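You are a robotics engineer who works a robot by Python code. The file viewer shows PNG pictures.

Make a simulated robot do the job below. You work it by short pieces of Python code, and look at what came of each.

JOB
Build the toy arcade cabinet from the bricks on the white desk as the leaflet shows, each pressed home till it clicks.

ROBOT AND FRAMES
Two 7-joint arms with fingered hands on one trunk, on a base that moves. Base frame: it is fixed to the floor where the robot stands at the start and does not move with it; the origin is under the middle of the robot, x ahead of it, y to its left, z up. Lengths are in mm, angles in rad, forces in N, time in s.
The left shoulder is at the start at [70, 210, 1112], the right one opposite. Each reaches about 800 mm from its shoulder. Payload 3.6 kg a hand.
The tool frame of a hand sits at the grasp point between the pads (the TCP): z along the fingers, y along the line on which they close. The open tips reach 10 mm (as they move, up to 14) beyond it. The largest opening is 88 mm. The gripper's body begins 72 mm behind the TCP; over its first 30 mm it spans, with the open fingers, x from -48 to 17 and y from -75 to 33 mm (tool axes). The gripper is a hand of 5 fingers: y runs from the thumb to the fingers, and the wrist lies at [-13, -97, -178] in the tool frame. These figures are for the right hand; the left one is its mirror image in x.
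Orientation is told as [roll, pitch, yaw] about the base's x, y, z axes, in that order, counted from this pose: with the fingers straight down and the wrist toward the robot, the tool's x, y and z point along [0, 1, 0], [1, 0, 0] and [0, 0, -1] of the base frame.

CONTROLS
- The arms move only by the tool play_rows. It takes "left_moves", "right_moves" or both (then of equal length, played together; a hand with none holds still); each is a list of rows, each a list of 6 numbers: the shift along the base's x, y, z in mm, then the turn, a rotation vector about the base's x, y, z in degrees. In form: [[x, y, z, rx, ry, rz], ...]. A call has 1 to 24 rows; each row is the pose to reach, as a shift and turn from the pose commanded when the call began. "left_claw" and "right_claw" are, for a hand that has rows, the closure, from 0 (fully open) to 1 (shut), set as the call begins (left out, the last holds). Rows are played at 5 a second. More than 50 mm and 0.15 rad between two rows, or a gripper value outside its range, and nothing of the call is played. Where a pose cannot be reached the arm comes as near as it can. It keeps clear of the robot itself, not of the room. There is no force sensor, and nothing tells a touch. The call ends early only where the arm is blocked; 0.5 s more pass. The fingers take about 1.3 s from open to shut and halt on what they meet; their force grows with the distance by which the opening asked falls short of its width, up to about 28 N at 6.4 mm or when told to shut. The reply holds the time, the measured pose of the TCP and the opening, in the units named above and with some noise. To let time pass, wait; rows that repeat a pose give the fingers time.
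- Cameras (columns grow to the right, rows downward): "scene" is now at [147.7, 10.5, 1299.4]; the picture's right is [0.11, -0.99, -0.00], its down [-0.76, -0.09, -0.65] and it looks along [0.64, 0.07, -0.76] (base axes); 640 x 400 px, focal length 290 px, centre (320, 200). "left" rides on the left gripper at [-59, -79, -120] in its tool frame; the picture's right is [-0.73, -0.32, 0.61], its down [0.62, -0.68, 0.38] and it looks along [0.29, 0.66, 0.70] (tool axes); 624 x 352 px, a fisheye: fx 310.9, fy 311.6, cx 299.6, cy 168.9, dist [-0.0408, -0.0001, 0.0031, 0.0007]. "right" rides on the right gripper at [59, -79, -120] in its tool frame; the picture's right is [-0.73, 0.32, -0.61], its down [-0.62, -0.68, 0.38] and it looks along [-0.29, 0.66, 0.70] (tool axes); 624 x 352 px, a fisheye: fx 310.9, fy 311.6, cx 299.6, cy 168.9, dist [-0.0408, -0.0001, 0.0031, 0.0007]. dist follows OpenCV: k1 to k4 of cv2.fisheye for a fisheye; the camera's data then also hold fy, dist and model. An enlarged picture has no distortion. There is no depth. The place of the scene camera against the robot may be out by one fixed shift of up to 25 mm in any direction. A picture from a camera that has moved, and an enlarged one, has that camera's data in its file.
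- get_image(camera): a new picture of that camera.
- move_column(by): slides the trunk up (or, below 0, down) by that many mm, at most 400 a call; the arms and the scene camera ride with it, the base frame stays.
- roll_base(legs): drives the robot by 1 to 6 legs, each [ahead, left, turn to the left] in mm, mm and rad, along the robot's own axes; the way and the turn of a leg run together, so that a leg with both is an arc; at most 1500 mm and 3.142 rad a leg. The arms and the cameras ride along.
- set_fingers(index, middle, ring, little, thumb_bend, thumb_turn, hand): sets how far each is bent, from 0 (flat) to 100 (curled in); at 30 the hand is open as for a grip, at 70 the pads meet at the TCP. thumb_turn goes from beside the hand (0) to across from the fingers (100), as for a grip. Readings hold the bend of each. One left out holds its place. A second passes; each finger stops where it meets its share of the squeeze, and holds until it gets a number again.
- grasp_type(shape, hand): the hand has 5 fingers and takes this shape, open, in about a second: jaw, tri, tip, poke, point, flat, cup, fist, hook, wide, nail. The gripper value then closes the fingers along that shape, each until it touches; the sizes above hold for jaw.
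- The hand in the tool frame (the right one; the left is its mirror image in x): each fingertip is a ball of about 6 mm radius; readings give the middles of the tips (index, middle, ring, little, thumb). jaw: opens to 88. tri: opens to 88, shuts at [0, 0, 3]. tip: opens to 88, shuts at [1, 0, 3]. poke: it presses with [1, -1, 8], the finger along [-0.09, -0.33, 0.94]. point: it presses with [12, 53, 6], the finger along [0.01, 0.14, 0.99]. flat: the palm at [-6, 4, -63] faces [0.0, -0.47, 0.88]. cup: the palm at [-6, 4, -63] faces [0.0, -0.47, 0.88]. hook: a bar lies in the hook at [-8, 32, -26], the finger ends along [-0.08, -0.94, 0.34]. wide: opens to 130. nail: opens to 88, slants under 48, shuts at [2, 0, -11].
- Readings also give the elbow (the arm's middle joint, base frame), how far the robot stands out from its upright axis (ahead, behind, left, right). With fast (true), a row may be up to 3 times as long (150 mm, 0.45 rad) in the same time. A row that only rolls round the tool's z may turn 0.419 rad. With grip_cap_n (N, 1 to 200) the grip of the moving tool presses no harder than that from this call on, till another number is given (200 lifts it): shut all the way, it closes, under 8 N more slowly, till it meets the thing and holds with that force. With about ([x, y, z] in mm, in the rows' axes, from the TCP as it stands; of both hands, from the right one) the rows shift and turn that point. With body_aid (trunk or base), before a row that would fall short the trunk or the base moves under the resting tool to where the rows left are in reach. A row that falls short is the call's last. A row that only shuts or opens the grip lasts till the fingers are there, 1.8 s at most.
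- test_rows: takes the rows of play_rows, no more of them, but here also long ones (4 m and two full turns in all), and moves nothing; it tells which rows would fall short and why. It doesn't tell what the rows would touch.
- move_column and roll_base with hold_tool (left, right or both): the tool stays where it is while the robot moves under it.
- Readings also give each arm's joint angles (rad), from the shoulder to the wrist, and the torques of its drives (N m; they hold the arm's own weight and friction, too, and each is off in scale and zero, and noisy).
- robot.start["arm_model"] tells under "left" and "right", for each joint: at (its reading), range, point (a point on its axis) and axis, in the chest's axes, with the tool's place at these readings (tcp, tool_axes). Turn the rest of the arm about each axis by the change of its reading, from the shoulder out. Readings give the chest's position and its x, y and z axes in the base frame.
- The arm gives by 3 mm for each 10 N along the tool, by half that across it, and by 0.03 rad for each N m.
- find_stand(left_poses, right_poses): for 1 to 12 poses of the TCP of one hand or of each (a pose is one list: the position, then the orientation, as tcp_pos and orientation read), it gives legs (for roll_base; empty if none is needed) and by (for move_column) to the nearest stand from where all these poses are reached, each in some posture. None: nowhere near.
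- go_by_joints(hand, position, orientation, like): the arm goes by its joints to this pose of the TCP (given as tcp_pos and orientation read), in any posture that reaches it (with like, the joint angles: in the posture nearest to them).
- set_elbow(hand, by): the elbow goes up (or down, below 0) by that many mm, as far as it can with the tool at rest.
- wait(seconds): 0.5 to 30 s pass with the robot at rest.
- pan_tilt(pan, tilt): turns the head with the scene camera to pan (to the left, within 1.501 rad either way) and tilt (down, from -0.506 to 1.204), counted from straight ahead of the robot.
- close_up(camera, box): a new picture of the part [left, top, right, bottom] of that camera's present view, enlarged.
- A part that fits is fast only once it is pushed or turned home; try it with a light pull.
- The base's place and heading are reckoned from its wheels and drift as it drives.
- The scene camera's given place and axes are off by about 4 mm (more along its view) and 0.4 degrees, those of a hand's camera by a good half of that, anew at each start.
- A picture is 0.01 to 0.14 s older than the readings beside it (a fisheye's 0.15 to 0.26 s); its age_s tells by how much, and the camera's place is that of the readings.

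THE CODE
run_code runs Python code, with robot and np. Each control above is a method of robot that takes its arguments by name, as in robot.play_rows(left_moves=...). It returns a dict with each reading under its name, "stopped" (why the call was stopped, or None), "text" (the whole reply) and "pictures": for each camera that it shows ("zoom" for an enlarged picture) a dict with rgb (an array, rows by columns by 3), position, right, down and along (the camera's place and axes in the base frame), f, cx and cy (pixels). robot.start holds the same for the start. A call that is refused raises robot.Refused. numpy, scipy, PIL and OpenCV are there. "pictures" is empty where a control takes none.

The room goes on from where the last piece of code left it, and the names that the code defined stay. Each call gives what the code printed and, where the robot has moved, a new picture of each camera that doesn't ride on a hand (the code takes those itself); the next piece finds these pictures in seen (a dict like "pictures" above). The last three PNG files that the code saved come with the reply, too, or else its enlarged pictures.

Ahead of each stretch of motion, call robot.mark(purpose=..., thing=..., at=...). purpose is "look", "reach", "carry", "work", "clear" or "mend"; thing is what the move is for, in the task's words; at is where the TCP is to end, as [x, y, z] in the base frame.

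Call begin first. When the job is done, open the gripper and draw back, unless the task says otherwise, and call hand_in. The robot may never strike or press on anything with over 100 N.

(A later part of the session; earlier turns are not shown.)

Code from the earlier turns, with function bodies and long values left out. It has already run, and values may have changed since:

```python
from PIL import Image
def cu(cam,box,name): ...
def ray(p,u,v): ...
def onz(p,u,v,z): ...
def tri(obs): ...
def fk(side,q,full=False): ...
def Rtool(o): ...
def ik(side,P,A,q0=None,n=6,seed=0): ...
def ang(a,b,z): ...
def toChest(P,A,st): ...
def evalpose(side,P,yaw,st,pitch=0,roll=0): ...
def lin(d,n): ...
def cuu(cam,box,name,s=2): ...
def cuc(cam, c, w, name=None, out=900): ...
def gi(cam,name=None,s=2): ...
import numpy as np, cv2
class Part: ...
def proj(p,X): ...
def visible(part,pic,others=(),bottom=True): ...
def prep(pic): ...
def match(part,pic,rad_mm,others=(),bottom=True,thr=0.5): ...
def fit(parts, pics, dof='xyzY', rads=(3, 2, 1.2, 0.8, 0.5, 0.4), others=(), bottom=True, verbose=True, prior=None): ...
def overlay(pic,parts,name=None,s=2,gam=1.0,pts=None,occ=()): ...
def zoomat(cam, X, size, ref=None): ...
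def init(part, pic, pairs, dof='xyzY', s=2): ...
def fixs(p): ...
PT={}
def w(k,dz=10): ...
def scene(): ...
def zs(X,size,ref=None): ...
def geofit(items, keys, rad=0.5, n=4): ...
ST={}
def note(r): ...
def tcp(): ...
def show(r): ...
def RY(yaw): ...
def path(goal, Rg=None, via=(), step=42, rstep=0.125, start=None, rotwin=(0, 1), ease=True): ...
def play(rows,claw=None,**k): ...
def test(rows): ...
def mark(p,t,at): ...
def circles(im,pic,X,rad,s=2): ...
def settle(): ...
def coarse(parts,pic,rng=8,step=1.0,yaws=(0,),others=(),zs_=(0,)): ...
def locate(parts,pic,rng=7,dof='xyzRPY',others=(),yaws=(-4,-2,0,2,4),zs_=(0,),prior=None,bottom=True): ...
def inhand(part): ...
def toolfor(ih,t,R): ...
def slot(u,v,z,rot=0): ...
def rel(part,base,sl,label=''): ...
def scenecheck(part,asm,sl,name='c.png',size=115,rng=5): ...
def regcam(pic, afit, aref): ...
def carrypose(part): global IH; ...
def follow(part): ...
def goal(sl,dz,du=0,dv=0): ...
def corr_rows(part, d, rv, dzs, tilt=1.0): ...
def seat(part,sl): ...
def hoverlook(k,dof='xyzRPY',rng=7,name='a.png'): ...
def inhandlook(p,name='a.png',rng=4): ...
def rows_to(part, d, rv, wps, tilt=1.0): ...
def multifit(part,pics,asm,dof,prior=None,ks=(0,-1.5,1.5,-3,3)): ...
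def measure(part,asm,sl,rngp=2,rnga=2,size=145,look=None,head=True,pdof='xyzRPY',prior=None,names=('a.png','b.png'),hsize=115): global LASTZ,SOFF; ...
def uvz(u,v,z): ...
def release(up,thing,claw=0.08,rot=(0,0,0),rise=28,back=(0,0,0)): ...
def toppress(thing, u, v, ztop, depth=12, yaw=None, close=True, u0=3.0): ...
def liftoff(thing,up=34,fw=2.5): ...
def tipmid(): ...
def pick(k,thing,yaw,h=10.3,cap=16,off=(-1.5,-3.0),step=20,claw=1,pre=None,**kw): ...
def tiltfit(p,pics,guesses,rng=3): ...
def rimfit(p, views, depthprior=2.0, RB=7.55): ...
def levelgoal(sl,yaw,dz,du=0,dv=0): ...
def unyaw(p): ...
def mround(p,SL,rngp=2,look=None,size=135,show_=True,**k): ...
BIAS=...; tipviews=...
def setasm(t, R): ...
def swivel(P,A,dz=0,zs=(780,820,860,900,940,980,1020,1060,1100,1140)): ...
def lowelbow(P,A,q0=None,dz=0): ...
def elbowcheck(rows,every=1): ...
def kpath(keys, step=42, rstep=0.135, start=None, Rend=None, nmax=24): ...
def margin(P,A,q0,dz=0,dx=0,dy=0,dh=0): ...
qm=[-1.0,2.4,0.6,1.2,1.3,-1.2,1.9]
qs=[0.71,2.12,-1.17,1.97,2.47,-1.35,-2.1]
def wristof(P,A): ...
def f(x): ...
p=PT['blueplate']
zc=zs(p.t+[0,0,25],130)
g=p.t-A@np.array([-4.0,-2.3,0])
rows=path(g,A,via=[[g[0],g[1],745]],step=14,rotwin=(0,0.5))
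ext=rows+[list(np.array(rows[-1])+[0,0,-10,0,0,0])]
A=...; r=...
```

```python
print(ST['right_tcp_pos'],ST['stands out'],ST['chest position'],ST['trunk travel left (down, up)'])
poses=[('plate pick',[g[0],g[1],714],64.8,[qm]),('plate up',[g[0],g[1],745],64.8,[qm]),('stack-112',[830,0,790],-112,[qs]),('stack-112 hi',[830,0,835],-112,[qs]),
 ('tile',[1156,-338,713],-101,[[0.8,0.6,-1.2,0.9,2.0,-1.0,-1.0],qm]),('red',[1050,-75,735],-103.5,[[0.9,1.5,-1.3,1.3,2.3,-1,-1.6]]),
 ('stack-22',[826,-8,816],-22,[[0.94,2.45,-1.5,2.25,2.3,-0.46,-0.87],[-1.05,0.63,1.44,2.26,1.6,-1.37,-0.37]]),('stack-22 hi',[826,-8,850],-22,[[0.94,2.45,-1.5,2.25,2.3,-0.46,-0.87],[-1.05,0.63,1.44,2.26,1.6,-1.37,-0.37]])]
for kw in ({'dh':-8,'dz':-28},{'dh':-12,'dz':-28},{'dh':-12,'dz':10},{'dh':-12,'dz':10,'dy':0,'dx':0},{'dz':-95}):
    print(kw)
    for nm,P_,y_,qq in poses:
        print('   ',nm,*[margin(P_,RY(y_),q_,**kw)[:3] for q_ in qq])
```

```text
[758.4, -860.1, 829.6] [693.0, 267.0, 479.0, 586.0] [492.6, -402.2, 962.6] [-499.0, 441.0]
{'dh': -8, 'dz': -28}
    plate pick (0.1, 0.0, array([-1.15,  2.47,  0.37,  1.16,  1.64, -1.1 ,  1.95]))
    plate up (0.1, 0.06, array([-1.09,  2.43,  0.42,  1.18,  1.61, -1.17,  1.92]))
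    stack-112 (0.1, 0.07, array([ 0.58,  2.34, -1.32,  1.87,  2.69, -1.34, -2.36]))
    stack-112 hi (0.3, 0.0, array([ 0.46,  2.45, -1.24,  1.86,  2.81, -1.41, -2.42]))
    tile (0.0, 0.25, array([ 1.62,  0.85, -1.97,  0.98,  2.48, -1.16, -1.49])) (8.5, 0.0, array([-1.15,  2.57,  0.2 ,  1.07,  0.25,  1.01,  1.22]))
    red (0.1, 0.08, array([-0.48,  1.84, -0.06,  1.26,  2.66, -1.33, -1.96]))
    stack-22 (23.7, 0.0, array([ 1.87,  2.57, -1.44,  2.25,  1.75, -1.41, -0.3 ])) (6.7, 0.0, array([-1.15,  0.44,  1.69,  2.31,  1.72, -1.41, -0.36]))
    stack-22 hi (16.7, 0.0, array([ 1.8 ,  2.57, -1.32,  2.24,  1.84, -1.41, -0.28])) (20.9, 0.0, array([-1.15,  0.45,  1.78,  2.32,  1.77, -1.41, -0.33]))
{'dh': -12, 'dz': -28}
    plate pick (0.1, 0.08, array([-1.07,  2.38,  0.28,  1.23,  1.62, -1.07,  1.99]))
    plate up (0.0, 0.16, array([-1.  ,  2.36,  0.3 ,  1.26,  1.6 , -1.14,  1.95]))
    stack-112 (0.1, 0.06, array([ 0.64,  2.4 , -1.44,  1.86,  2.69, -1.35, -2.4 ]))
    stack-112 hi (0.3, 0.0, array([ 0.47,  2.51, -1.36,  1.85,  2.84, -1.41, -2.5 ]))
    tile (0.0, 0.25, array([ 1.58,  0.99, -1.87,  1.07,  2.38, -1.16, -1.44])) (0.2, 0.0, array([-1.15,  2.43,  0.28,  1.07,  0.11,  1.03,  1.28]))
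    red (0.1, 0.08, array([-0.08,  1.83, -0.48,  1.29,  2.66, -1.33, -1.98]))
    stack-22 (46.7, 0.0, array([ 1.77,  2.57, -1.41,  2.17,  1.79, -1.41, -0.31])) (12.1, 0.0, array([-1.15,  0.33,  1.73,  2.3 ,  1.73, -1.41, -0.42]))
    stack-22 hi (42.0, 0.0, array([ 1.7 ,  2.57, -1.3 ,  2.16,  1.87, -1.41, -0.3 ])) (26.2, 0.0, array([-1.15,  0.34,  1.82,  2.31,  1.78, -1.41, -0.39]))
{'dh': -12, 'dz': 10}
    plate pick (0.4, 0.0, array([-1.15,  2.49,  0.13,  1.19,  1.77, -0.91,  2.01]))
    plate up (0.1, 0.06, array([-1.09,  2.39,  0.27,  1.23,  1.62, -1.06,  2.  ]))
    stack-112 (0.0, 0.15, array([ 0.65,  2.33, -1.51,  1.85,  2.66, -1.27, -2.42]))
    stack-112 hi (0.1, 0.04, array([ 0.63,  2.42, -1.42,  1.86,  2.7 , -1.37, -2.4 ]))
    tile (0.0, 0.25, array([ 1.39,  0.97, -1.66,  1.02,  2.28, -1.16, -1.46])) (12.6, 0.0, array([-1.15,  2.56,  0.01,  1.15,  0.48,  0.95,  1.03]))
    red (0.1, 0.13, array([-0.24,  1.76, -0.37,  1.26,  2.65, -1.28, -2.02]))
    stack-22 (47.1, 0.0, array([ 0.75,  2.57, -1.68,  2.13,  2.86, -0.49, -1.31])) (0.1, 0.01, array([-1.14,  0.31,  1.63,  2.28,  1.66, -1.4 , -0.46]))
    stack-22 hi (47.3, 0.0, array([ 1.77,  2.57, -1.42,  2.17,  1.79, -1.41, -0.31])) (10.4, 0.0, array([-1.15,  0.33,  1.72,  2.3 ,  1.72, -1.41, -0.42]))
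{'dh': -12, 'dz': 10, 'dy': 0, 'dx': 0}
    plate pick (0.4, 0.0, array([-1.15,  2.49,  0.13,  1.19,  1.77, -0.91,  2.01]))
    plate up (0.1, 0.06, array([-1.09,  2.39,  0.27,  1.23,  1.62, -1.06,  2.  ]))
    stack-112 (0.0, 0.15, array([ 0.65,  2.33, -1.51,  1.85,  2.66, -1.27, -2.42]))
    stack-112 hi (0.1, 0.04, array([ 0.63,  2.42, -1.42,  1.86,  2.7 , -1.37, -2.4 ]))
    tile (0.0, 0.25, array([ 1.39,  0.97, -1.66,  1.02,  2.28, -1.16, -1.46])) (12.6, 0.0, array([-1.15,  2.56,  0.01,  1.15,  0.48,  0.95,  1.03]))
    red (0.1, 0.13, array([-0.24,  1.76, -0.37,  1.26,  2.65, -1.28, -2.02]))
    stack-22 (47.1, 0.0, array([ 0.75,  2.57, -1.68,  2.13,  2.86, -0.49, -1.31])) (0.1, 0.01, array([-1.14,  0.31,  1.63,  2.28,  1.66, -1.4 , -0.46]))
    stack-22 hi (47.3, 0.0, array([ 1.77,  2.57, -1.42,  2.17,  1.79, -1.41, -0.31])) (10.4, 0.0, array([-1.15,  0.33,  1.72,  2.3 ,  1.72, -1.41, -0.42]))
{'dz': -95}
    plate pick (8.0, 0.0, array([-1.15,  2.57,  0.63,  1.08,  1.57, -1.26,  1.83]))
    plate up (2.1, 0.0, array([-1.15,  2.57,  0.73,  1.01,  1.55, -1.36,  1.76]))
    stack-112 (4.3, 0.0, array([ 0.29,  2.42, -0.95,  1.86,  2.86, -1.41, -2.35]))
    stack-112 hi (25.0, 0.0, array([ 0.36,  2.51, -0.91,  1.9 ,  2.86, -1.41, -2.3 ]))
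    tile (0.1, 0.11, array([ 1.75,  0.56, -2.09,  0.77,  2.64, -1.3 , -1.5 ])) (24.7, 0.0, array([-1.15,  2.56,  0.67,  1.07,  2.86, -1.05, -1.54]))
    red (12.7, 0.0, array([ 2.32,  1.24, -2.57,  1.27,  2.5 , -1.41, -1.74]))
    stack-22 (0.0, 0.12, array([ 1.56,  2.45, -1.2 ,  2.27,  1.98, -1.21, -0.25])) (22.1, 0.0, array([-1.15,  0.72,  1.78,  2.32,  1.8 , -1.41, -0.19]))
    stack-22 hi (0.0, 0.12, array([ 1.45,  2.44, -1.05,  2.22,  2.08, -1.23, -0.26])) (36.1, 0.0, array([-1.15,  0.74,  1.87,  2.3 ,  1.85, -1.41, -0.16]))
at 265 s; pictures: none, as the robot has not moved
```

```python
S=scene();gi('right','a.png')
zc=robot.close_up(camera='scene',box=[200,290,376,400])['pictures']['zoom'];Image.fromarray(zc['rgb']).resize((1280,800),Image.BICUBIC).save('b.png')
S=robot.get_image(camera='scene')['pictures']['scene']
for px in ((263,350),(268,368),(250,325)):
    for zz in (0,60,680): 
        X=onz(S,px[0],px[1],zz);print(px,zz,X.round(0),'from base',np.hypot(X[0]-492.6,X[1]+402).round(0))
print({k:v for k,v in robot.start.items() if k in('stands out',)})
```

```text
(263, 350) 0 [802.   6.   0.] from base 512.0
(263, 350) 60 [792. -13.  60.] from base 491.0
(263, 350) 680 [ 697. -211.  680.] from base 280.0
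(268, 368) 0 [766. -48.   0.] from base 447.0
(268, 368) 60 [758. -64.  60.] from base 430.0
(268, 368) 680 [ 682. -233.  680.] from base 254.0
(250, 325) 0 [844. 109.   0.] from base 620.0
(250, 325) 60 [832.  84.  60.] from base 593.0
(250, 325) 680 [ 714. -168.  680.] from base 322.0
{'stands out': [671.0, 267.0, 422.0, 501.0]}
at 265 s; pictures: a.png, b.png
```

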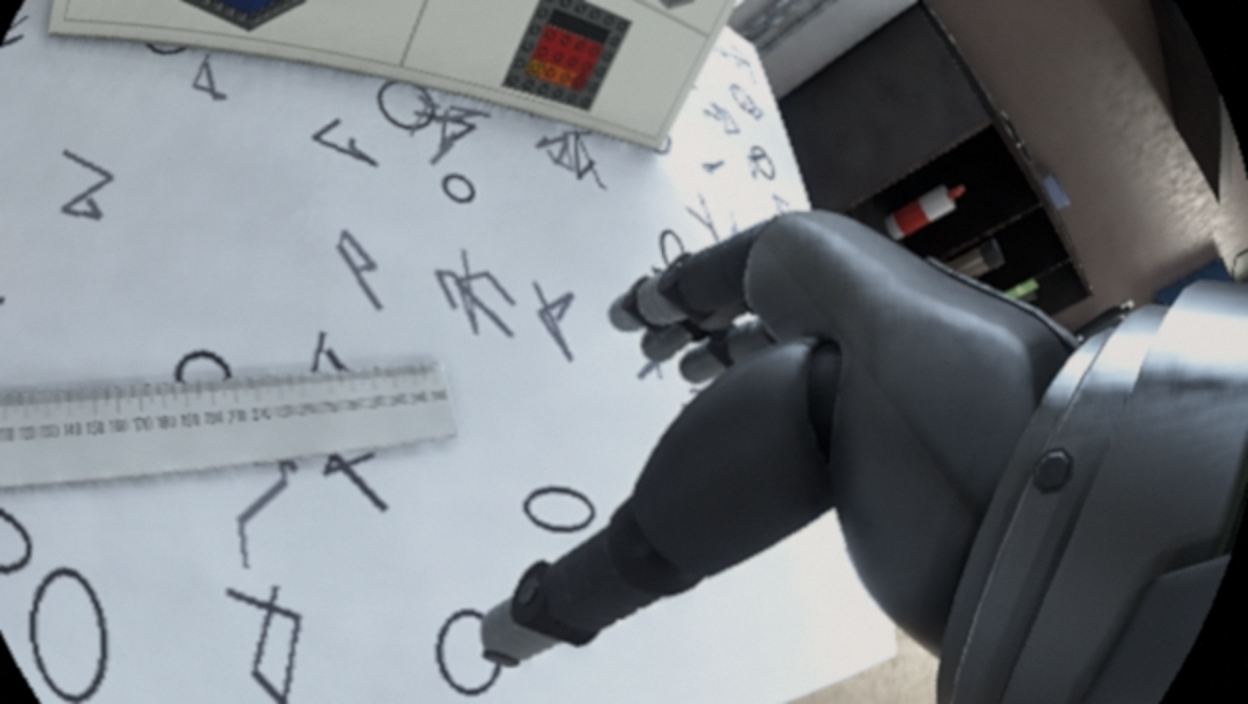

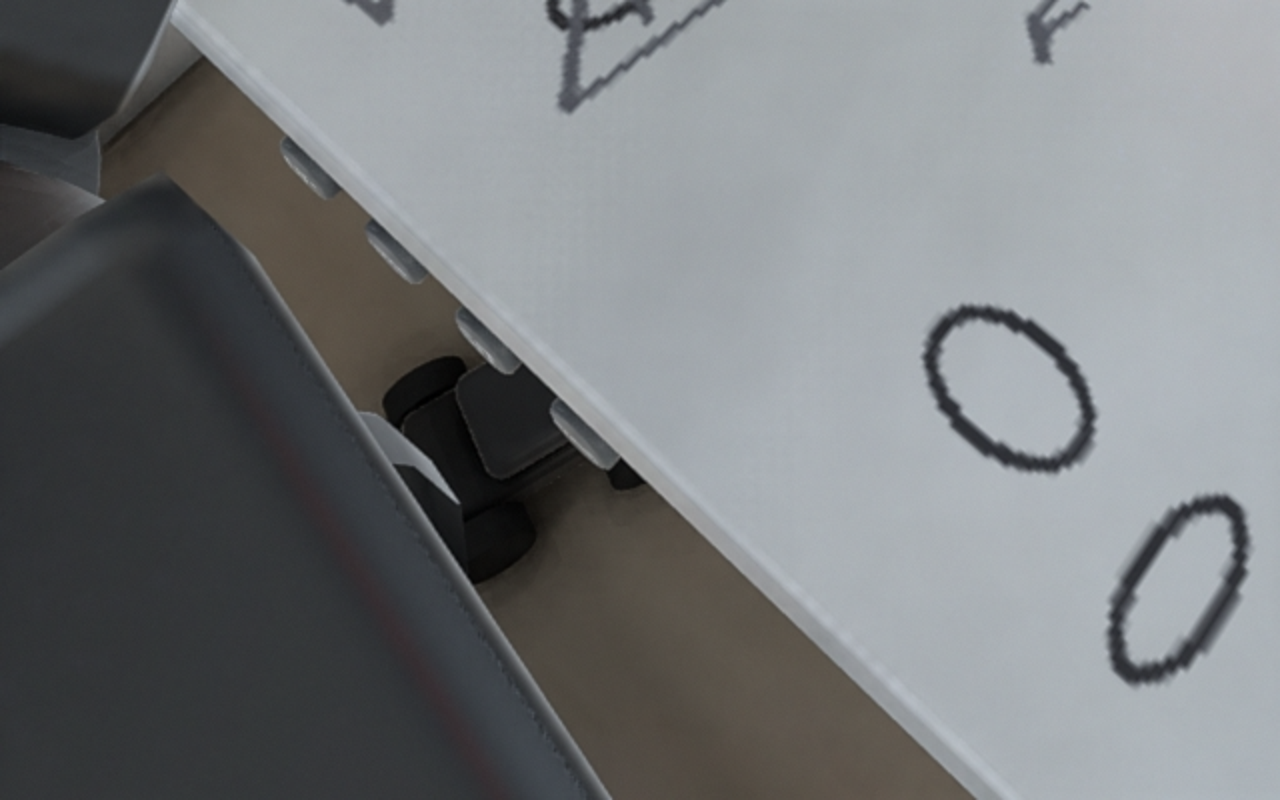

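```python
mark('reach','blue 3x4 plate',[g[0],g[1],716])
r=note(robot.move_column(by=-41));show(r);r=settle();show(r)
hoverlook('blueplate',rng=4,name='c.png')
P,A=tcp();print('part in tool',(A.T@(p.t-P)).round(1))
Z1,Z2=tipviews(p,size=95,hz=8)
```

```text
stop None tcp [1211.6, -168.4, 727.6] [0.0, 0.005, 1.133] w 50.0 elbow [903.0, -145.3, 1003.9] chest z 922.6
  q [-1.173, 2.576, 0.623, 1.073, 1.588, -1.265, 1.85] tau [15.86, 2.05, 4.64, -3.49, -0.44, 0.06, 0.07]
  tips [[0.4, 30.6, -10.3], [7.3, -2.3, -40.0], [21.1, -5.6, -46.9], [30.2, -7.3, -52.3], [-1.3, -31.8, -9.8]]
stop None tcp [1212.0, -168.6, 726.2] [0.0, 0.005, 1.133] w 50.0 elbow [903.0, -145.3, 1003.9] chest z 922.8
  q [-1.175, 2.576, 0.623, 1.073, 1.587, -1.264, 1.85] tau [15.77, 2.67, 4.91, -3.59, -0.48, 0.02, 0.04]
  tips [[0.4, 30.6, -10.3], [7.3, -2.3, -40.0], [21.1, -5.6, -46.9], [30.2, -7.3, -52.3], [-1.3, -31.8, -9.8]]
fit pos [1220.4  -174.29  724.19] yaw,pitch,roll [-2.506e+01  1.400e-01  2.000e-02] inl 0.87 med 0.046 N 459 sd [0.04 0.12 0.15 0.2  0.19 0.11]
part in tool [-10.   -1.6   2. ]
fit pos [1216.25 -172.81  724.19] yaw,pitch,roll [-2.506e+01  1.400e-01  2.000e-02] inl 0.68 med 0.122 N 440 sd [0.06 0.05]
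tips rel part [[  6.6  30.5 -17.2]
 [  4.9 -31.9 -16.7]]
at 267 s; pictures: scene, c.png, a.png, b.png
```

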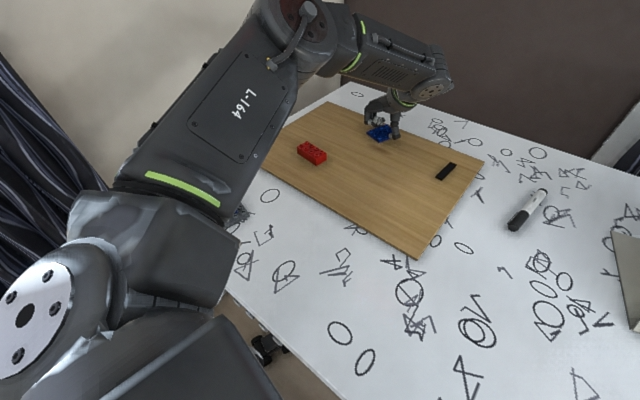

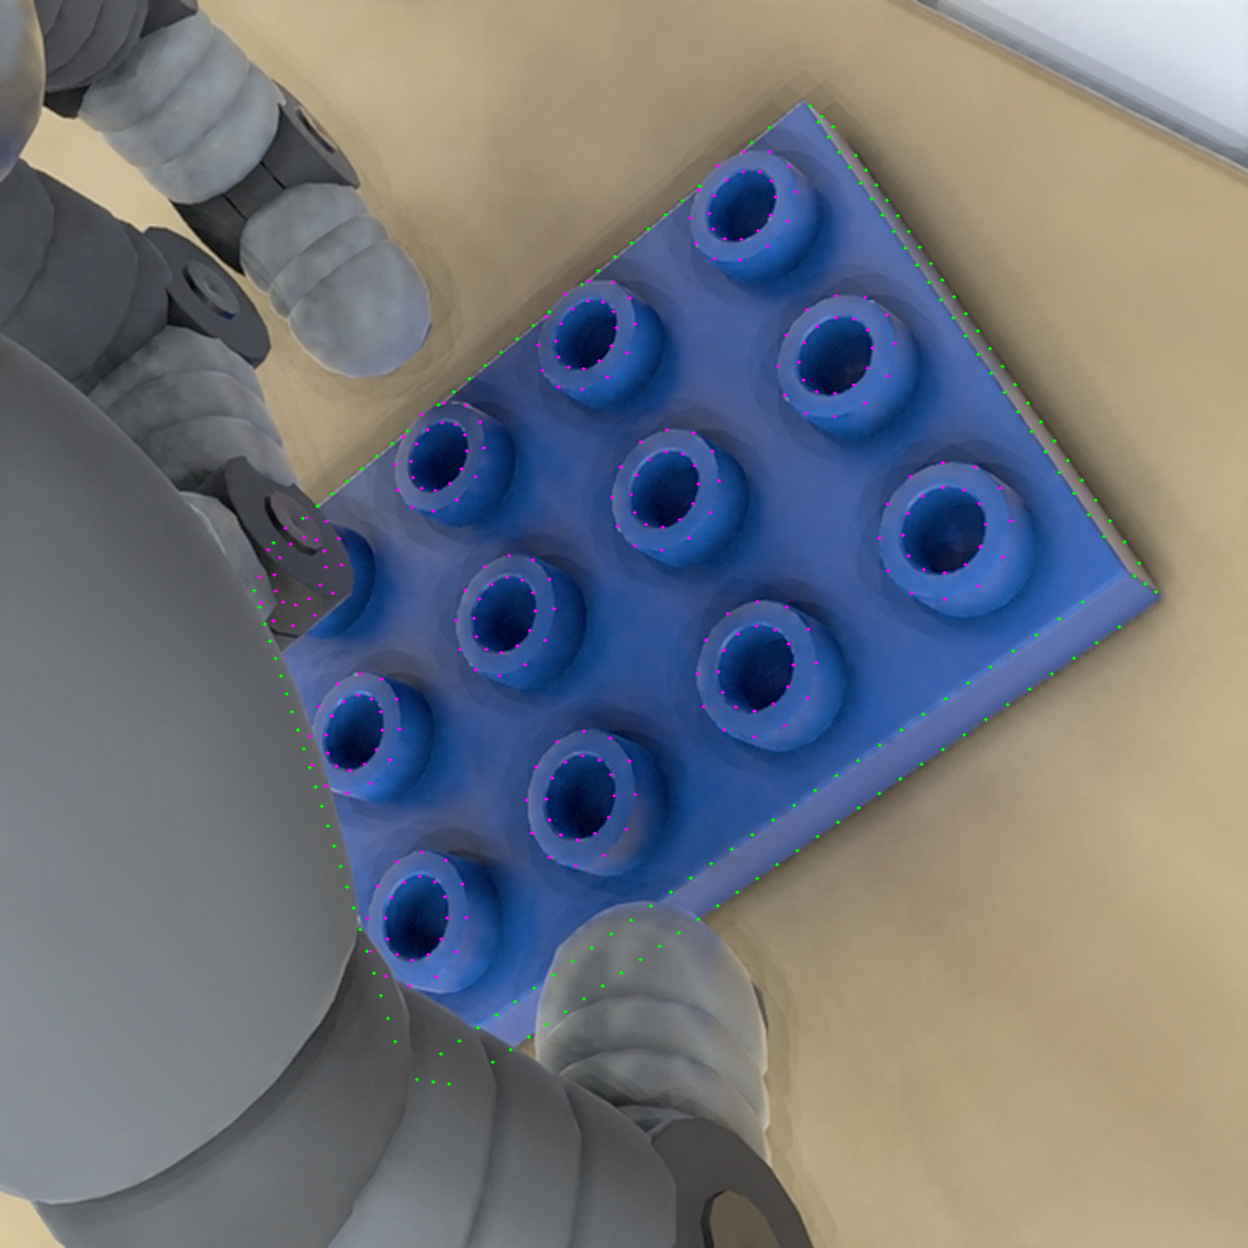

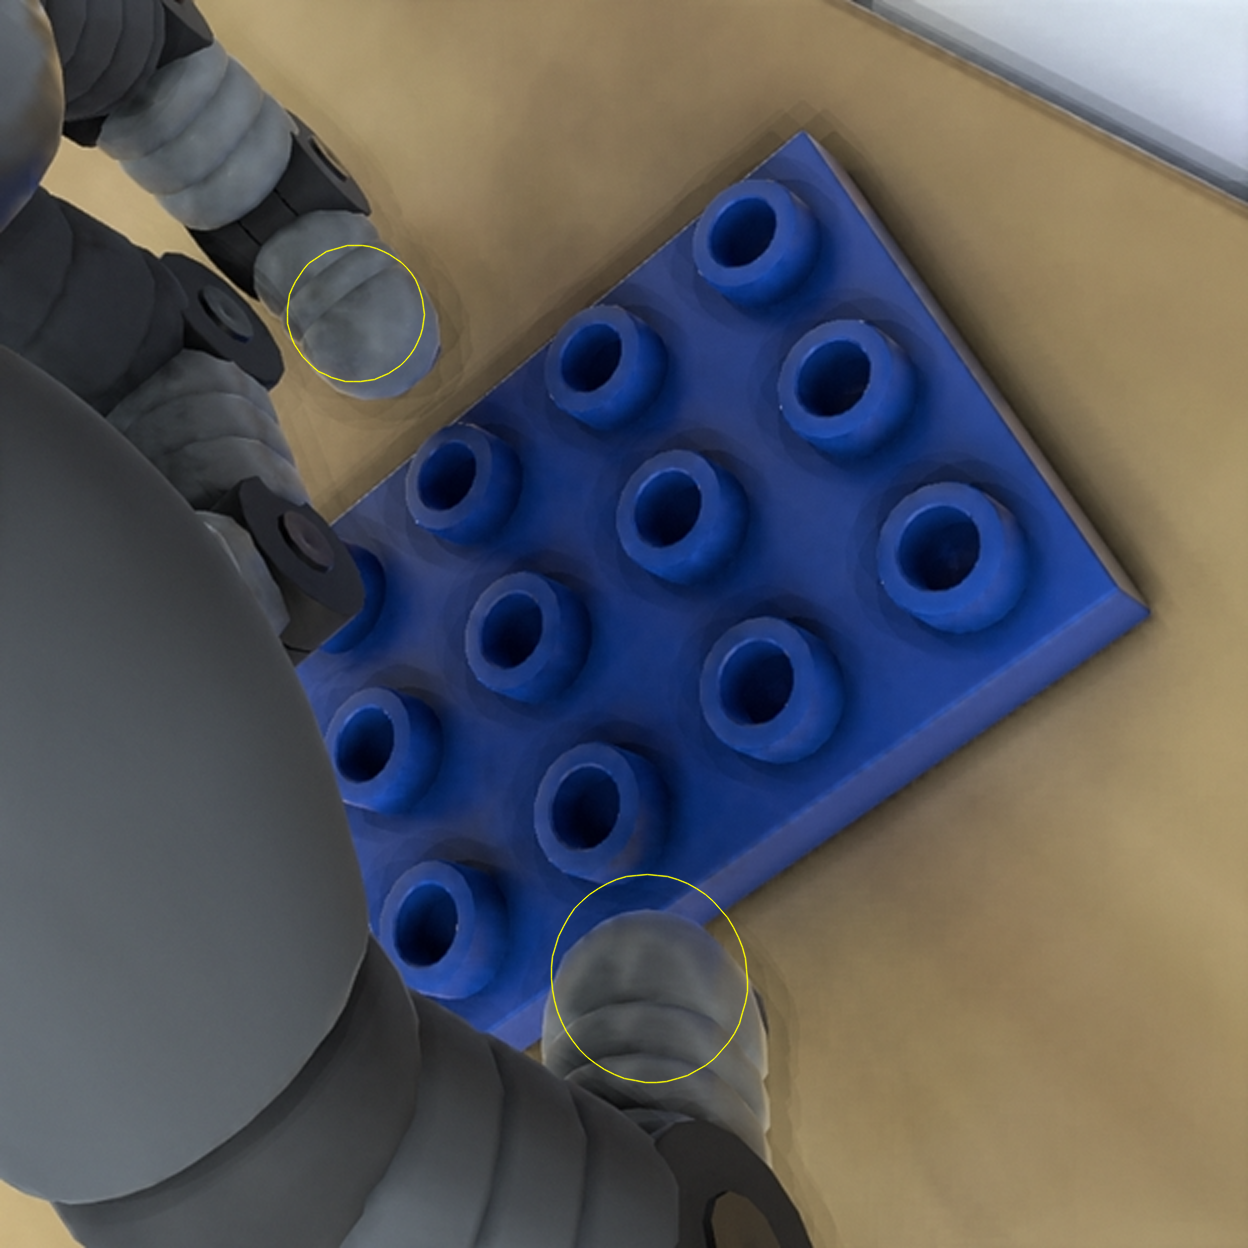

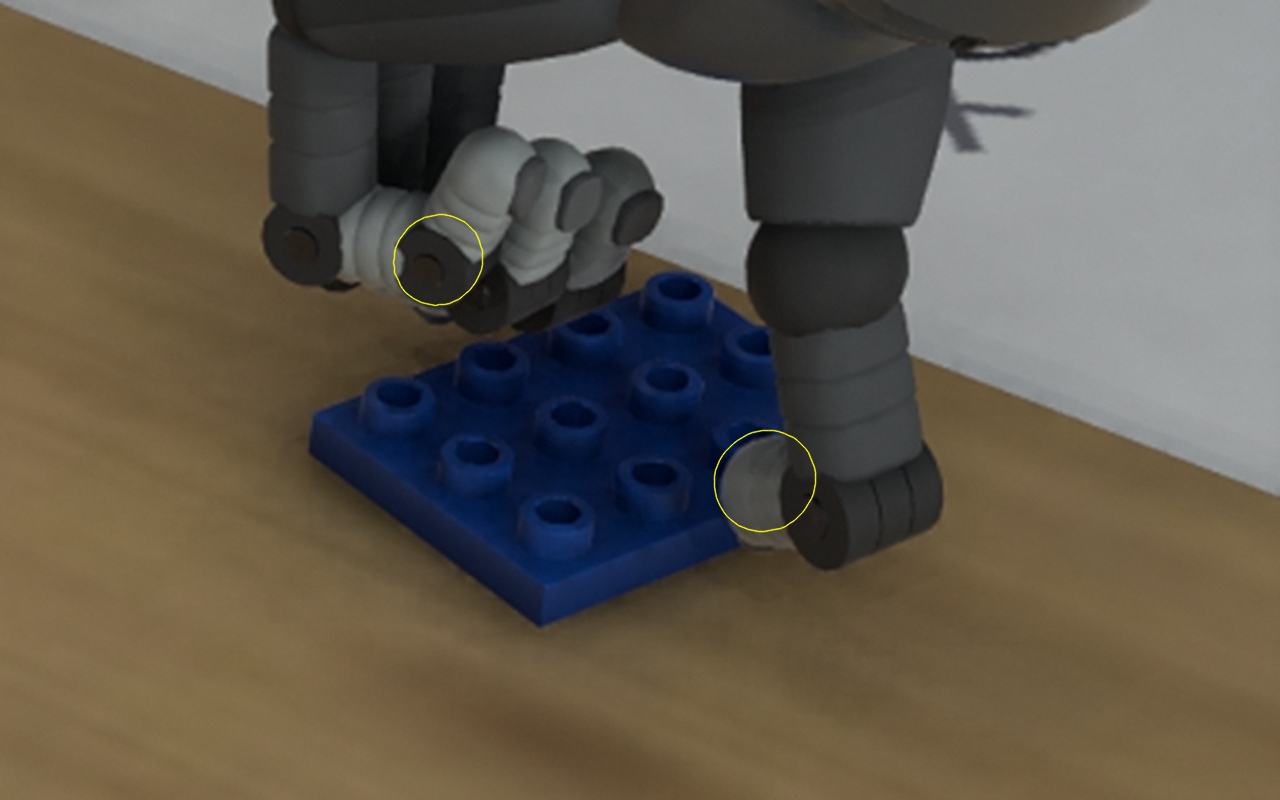

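```python
P,A=tcp()
for dx in (-5,-3,-1.5,0,2):
    s=A@np.array([dx,1.7,0]);s[2]=0
    rows=[list(s*f+[0,0,z])+[0,0,0] for f,z in ((0.9,-2.5),(1,-6.5),(1,-10.2))]
    print(dx);
    if test(rows+[list(s+[0,0,-11.5])+[0,0,0]]): break
```

```text
-5
left hand would fall short: row 1, 2, 3, 4 (row 1: joint 1, 2 at its end (1 is at the shoulder); short by 5.0 mm and 0.0 rad; another posture of the arm reaches the last pose; with body_aid the robot looks for a place from which the rows are in reach)
left fingertips at the last pose, as now bent (base frame): [[1230.0, -141.0, 725.0], [1209.0, -169.0, 755.0], [1195.0, -165.0, 762.0], [1186.0, -162.0, 767.0], [1204.0, -199.0, 725.0]]
-3
left hand would fall short: row 1, 2, 3, 4 (row 1: joint 1, 2 at its end (1 is at the shoulder); short by 4.0 mm and 0.0 rad; another posture of the arm reaches the last pose; with body_aid the robot looks for a place from which the rows are in reach)
left fingertips at the last pose, as now bent (base frame): [[1228.0, -140.0, 725.0], [1207.0, -168.0, 755.0], [1193.0, -165.0, 762.0], [1185.0, -162.0, 767.0], [1202.0, -198.0, 725.0]]
-1.5
left hand would fall short: row 1, 2, 3, 4 (row 1: joint 1, 2 at its end (1 is at the shoulder); short by 3.0 mm and 0.0 rad; another posture of the arm reaches the last pose; with body_aid the robot looks for a place from which the rows are in reach)
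left fingertips at the last pose, as now bent (base frame): [[1227.0, -140.0, 725.0], [1206.0, -167.0, 755.0], [1192.0, -164.0, 762.0], [1183.0, -161.0, 767.0], [1201.0, -197.0, 725.0]]
0
left hand would fall short: row 2, 3, 4 (row 2: joint 1, 2 at its end (1 is at the shoulder); short by 6.0 mm and 0.0 rad; another posture of the arm reaches the last pose; with body_aid the robot looks for a place from which the rows are in reach)
left fingertips at the last pose, as now bent (base frame): [[1225.0, -139.0, 725.0], [1204.0, -167.0, 755.0], [1190.0, -163.0, 762.0], [1182.0, -160.0, 767.0], [1199.0, -196.0, 725.0]]
2
left hand would fall short: row 1, 2, 3, 4 (row 1: joint 1, 2 at its end (1 is at the shoulder); short by 3.0 mm and 0.0 rad; another posture of the arm reaches the last pose; with body_aid the robot looks for a place from which the rows are in reach)
left fingertips at the last pose, as now bent (base frame): [[1223.0, -138.0, 725.0], [1203.0, -166.0, 755.0], [1189.0, -162.0, 762.0], [1180.0, -159.0, 767.0], [1198.0, -196.0, 725.0]]
at 267 s; pictures: scene
```

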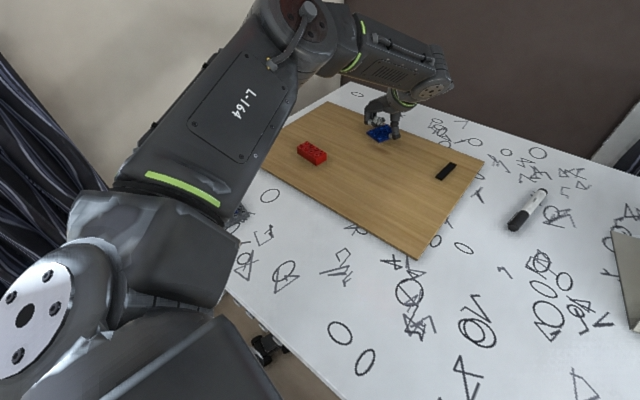

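```python
r=note(robot.move_column(by=-10.5));show(r)
r=play([[0]*6]*2,claw=1,grip_cap_n=5);r=settle();show(r)
hoverlook('blueplate',rng=4,name='c.png')
P,A=tcp();print('part in tool',(A.T@(p.t-P)).round(1))
Z1,Z2=tipviews(p,size=95,hz=8)
```

```text
stop None tcp [1212.1, -168.6, 716.0] [-0.001, 0.005, 1.133] w 49.8 elbow [903.5, -143.2, 994.4] chest z 913.1
  q [-1.175, 2.578, 0.621, 1.073, 1.588, -1.262, 1.852] tau [15.48, 2.29, 4.61, -3.76, -0.29, -0.02, -0.09]
  tips [[0.4, 30.6, -10.3], [7.3, -2.3, -40.0], [21.1, -5.6, -46.9], [30.2, -7.3, -52.3], [-1.3, -31.8, -9.8]]
stop None tcp [1210.9, -168.8, 718.5] [-0.003, 0.005, 1.133] w 41.6 elbow [903.5, -143.2, 994.4] chest z 913.2
  q [-1.175, 2.576, 0.623, 1.073, 1.588, -1.262, 1.85] tau [15.01, 2.75, 4.46, -3.25, -0.06, 0.02, -0.01]
  tips [[-0.7, 25.9, -10.8], [6.5, -2.7, -44.1], [21.6, -5.8, -49.7], [30.5, -5.9, -55.5], [-0.1, -27.5, -11.0]]
stop None tcp [1210.9, -168.9, 718.6] [-0.003, 0.005, 1.133] w 41.3 elbow [903.5, -143.2, 994.4] chest z 913.1
  q [-1.175, 2.578, 0.621, 1.073, 1.588, -1.262, 1.85] tau [14.96, 2.44, 4.83, -2.8, -0.12, 0.09, 0.0]
  tips [[-0.7, 25.9, -10.8], [7.3, -3.2, -46.8], [20.8, -6.5, -52.3], [29.2, -6.0, -56.5], [-0.1, -27.5, -11.0]]
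fit pos [1219.81 -175.98  723.78] yaw,pitch,roll [-24.4    0.18   0.15] inl 0.81 med 0.045 N 455 sd [0.04 0.14 0.16 0.2  0.22 0.12]
part in tool [-11.1  -2.7  -5.1]
fit pos [1215.62 -175.52  723.78] yaw,pitch,roll [-24.4    0.18   0.15] inl 0.60 med 0.136 N 438 sd [0.07 0.06]
tips rel part [[  6.6  26.9 -10.6]
 [  7.2 -26.5 -10.8]]
at 269 s; pictures: scene, c.png, a.png, b.png
```

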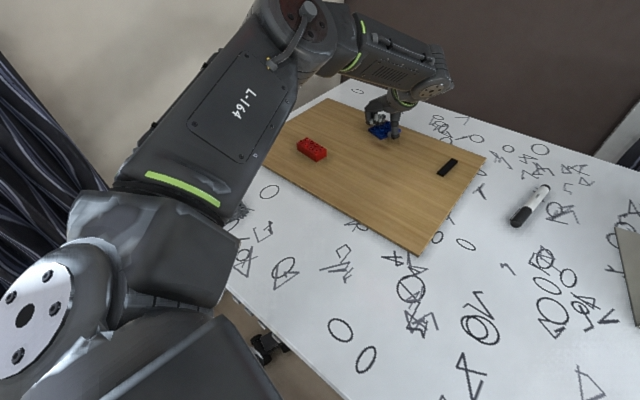

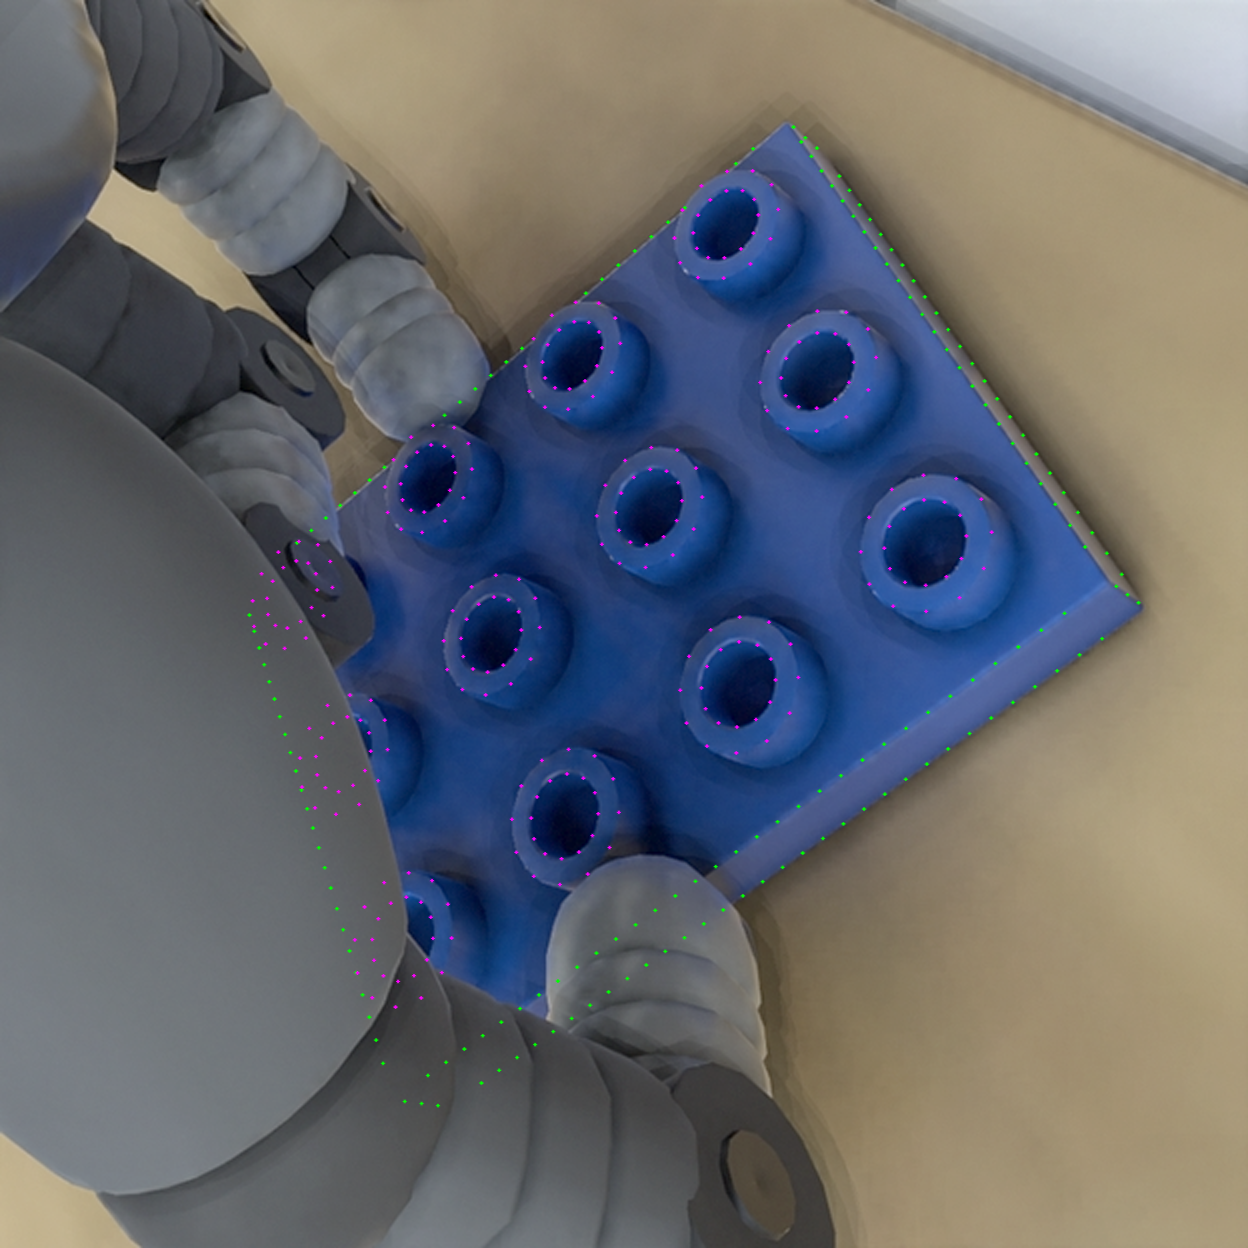

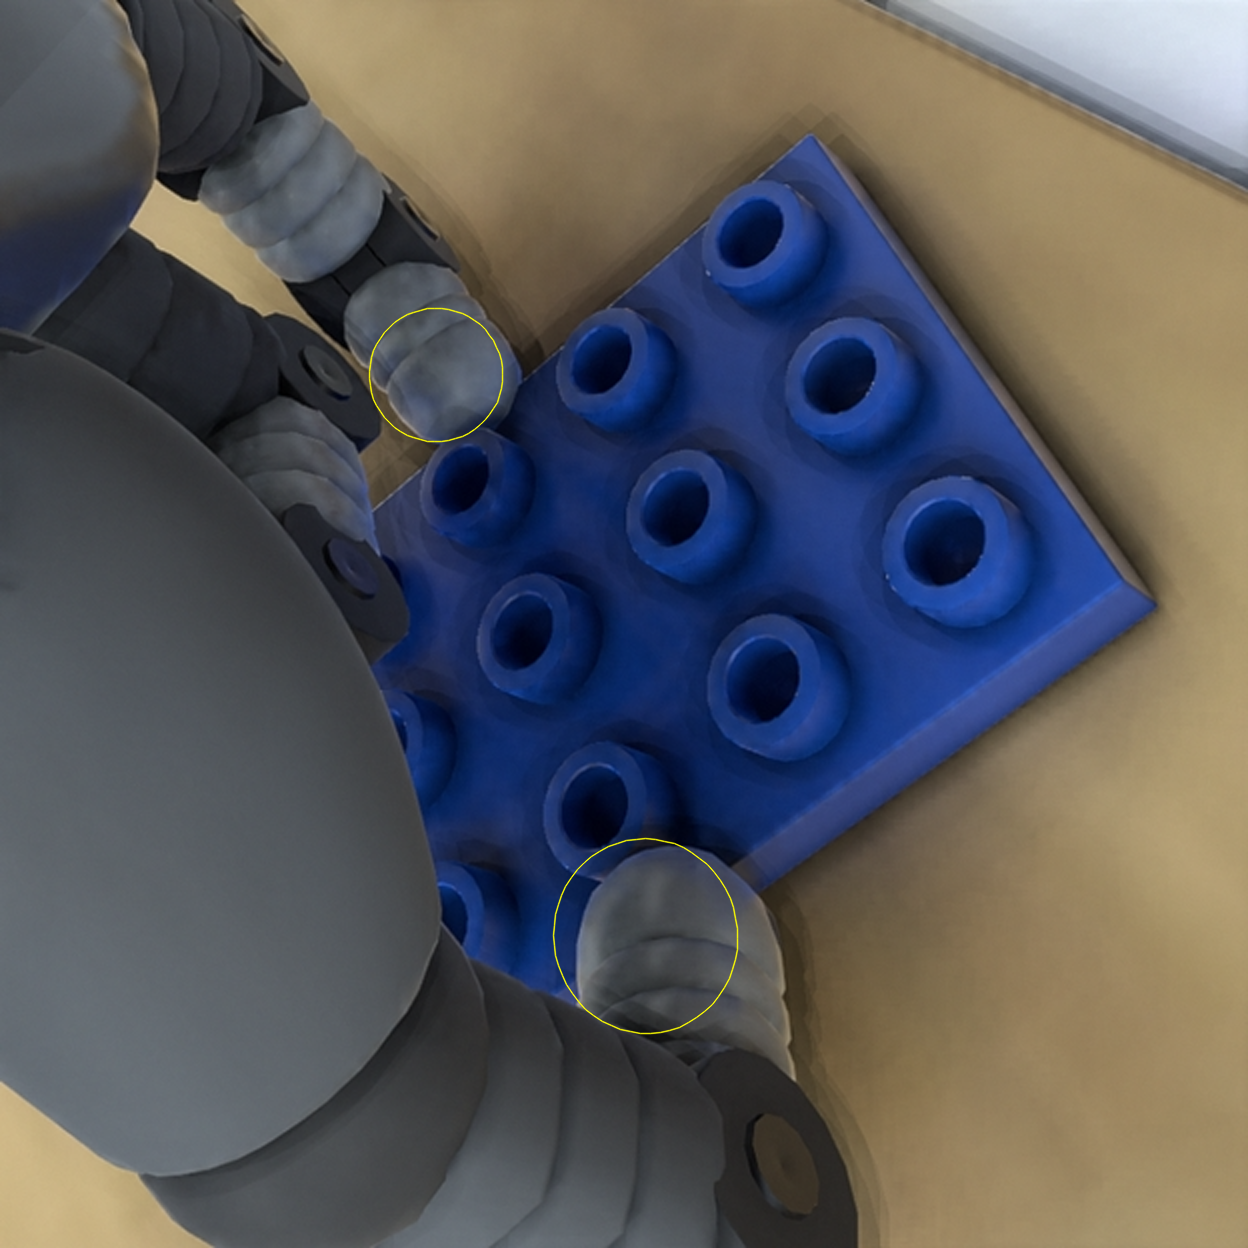

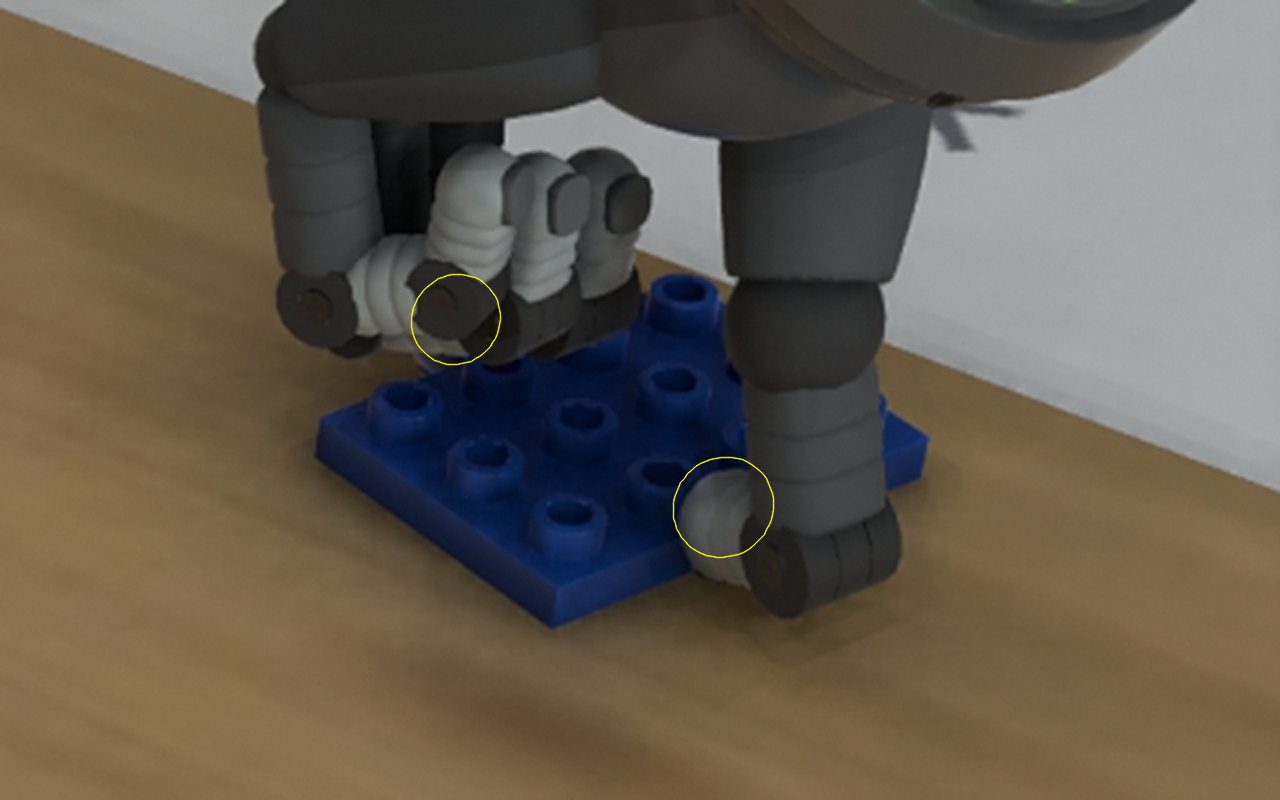

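```python
mark('mend','blue 3x4 plate',[1211,-169,713])
r=play([[0]*6],claw=0.42)
hoverlook('blueplate',rng=3,name='c.png');P,A=tcp();hz=(A.T@(p.t-P))[2]-(np.array(ST['left_fingertips'])[[0,4],2].mean()+BIAS[2]);print('tip height',hz,(A.T@(p.t-P)).round(1))
dz=float(np.clip(hz-4.6,2,7.5))
r=note(robot.move_column(by=-dz));show(r);r=settle();show(r)
hoverlook('blueplate',rng=3,name='c.png');P,A=tcp();print('part in tool',(A.T@(p.t-P)).round(1))
Z1,Z2=tipviews(p,size=95,hz=8)
```

```text
stop None tcp [1210.9, -168.8, 718.5] [-0.003, 0.008, 1.134] w 50.0 elbow [903.5, -143.2, 994.4] chest z 913.1
  q [-1.175, 2.576, 0.623, 1.073, 1.588, -1.262, 1.85] tau [14.99, 2.55, 4.8, -3.44, -0.11, 0.07, -0.02]
  tips [[-1.0, 30.9, -9.5], [7.3, -3.2, -46.8], [20.8, -6.5, -52.3], [31.0, -7.4, -56.6], [-1.3, -31.9, -8.9]]
fit pos [1219.87 -175.84  723.85] yaw,pitch,roll [-24.42   0.17   0.23] inl 0.80 med 0.045 N 455 sd [0.04 0.13 0.16 0.2  0.23 0.12]
tip height 8.80244924577761 [-11.1  -2.6  -5.3]
stop None tcp [1211.8, -167.9, 716.5] [-0.004, 0.005, 1.132] w 50.0 elbow [904.5, -143.4, 991.9] chest z 910.2
  q [-1.171, 2.578, 0.621, 1.07, 1.59, -1.262, 1.847] tau [10.43, 1.77, 3.04, -1.6, 0.87, -0.07, -0.05]
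  tips [[0.2, 30.7, -9.7], [7.3, -3.2, -46.8], [20.8, -6.5, -52.3], [31.0, -7.4, -56.6], [0.2, -32.9, -9.9]]
stop None tcp [1211.5, -167.3, 716.8] [-0.006, 0.008, 1.132] w 50.7 elbow [901.1, -144.1, 993.1] chest z 910.2
  q [-1.171, 2.578, 0.623, 1.068, 1.592, -1.262, 1.845] tau [9.77, 1.86, 3.07, -0.61, 0.94, 0.07, -0.11]
  tips [[0.5, 30.3, -9.2], [7.3, -3.2, -46.8], [20.8, -6.5, -52.3], [31.0, -7.4, -56.6], [-0.4, -33.5, -9.1]]
fit pos [1218.35 -176.09  725.19] yaw,pitch,roll [-24.41   0.19   0.12] inl 0.80 med 0.041 N 454 sd [0.04 0.13 0.17 0.2  0.23 0.12]
part in tool [-10.   -5.1  -8.3]
fit pos [1213.86 -176.04  725.19] yaw,pitch,roll [-24.41   0.19   0.12] inl 0.62 med 0.108 N 438 sd [0.06 0.06]
tips rel part [[  6.7  33.7  -5.8]
 [  5.8 -30.1  -5.7]]
at 272 s; pictures: scene, c.png, a.png, b.png
```

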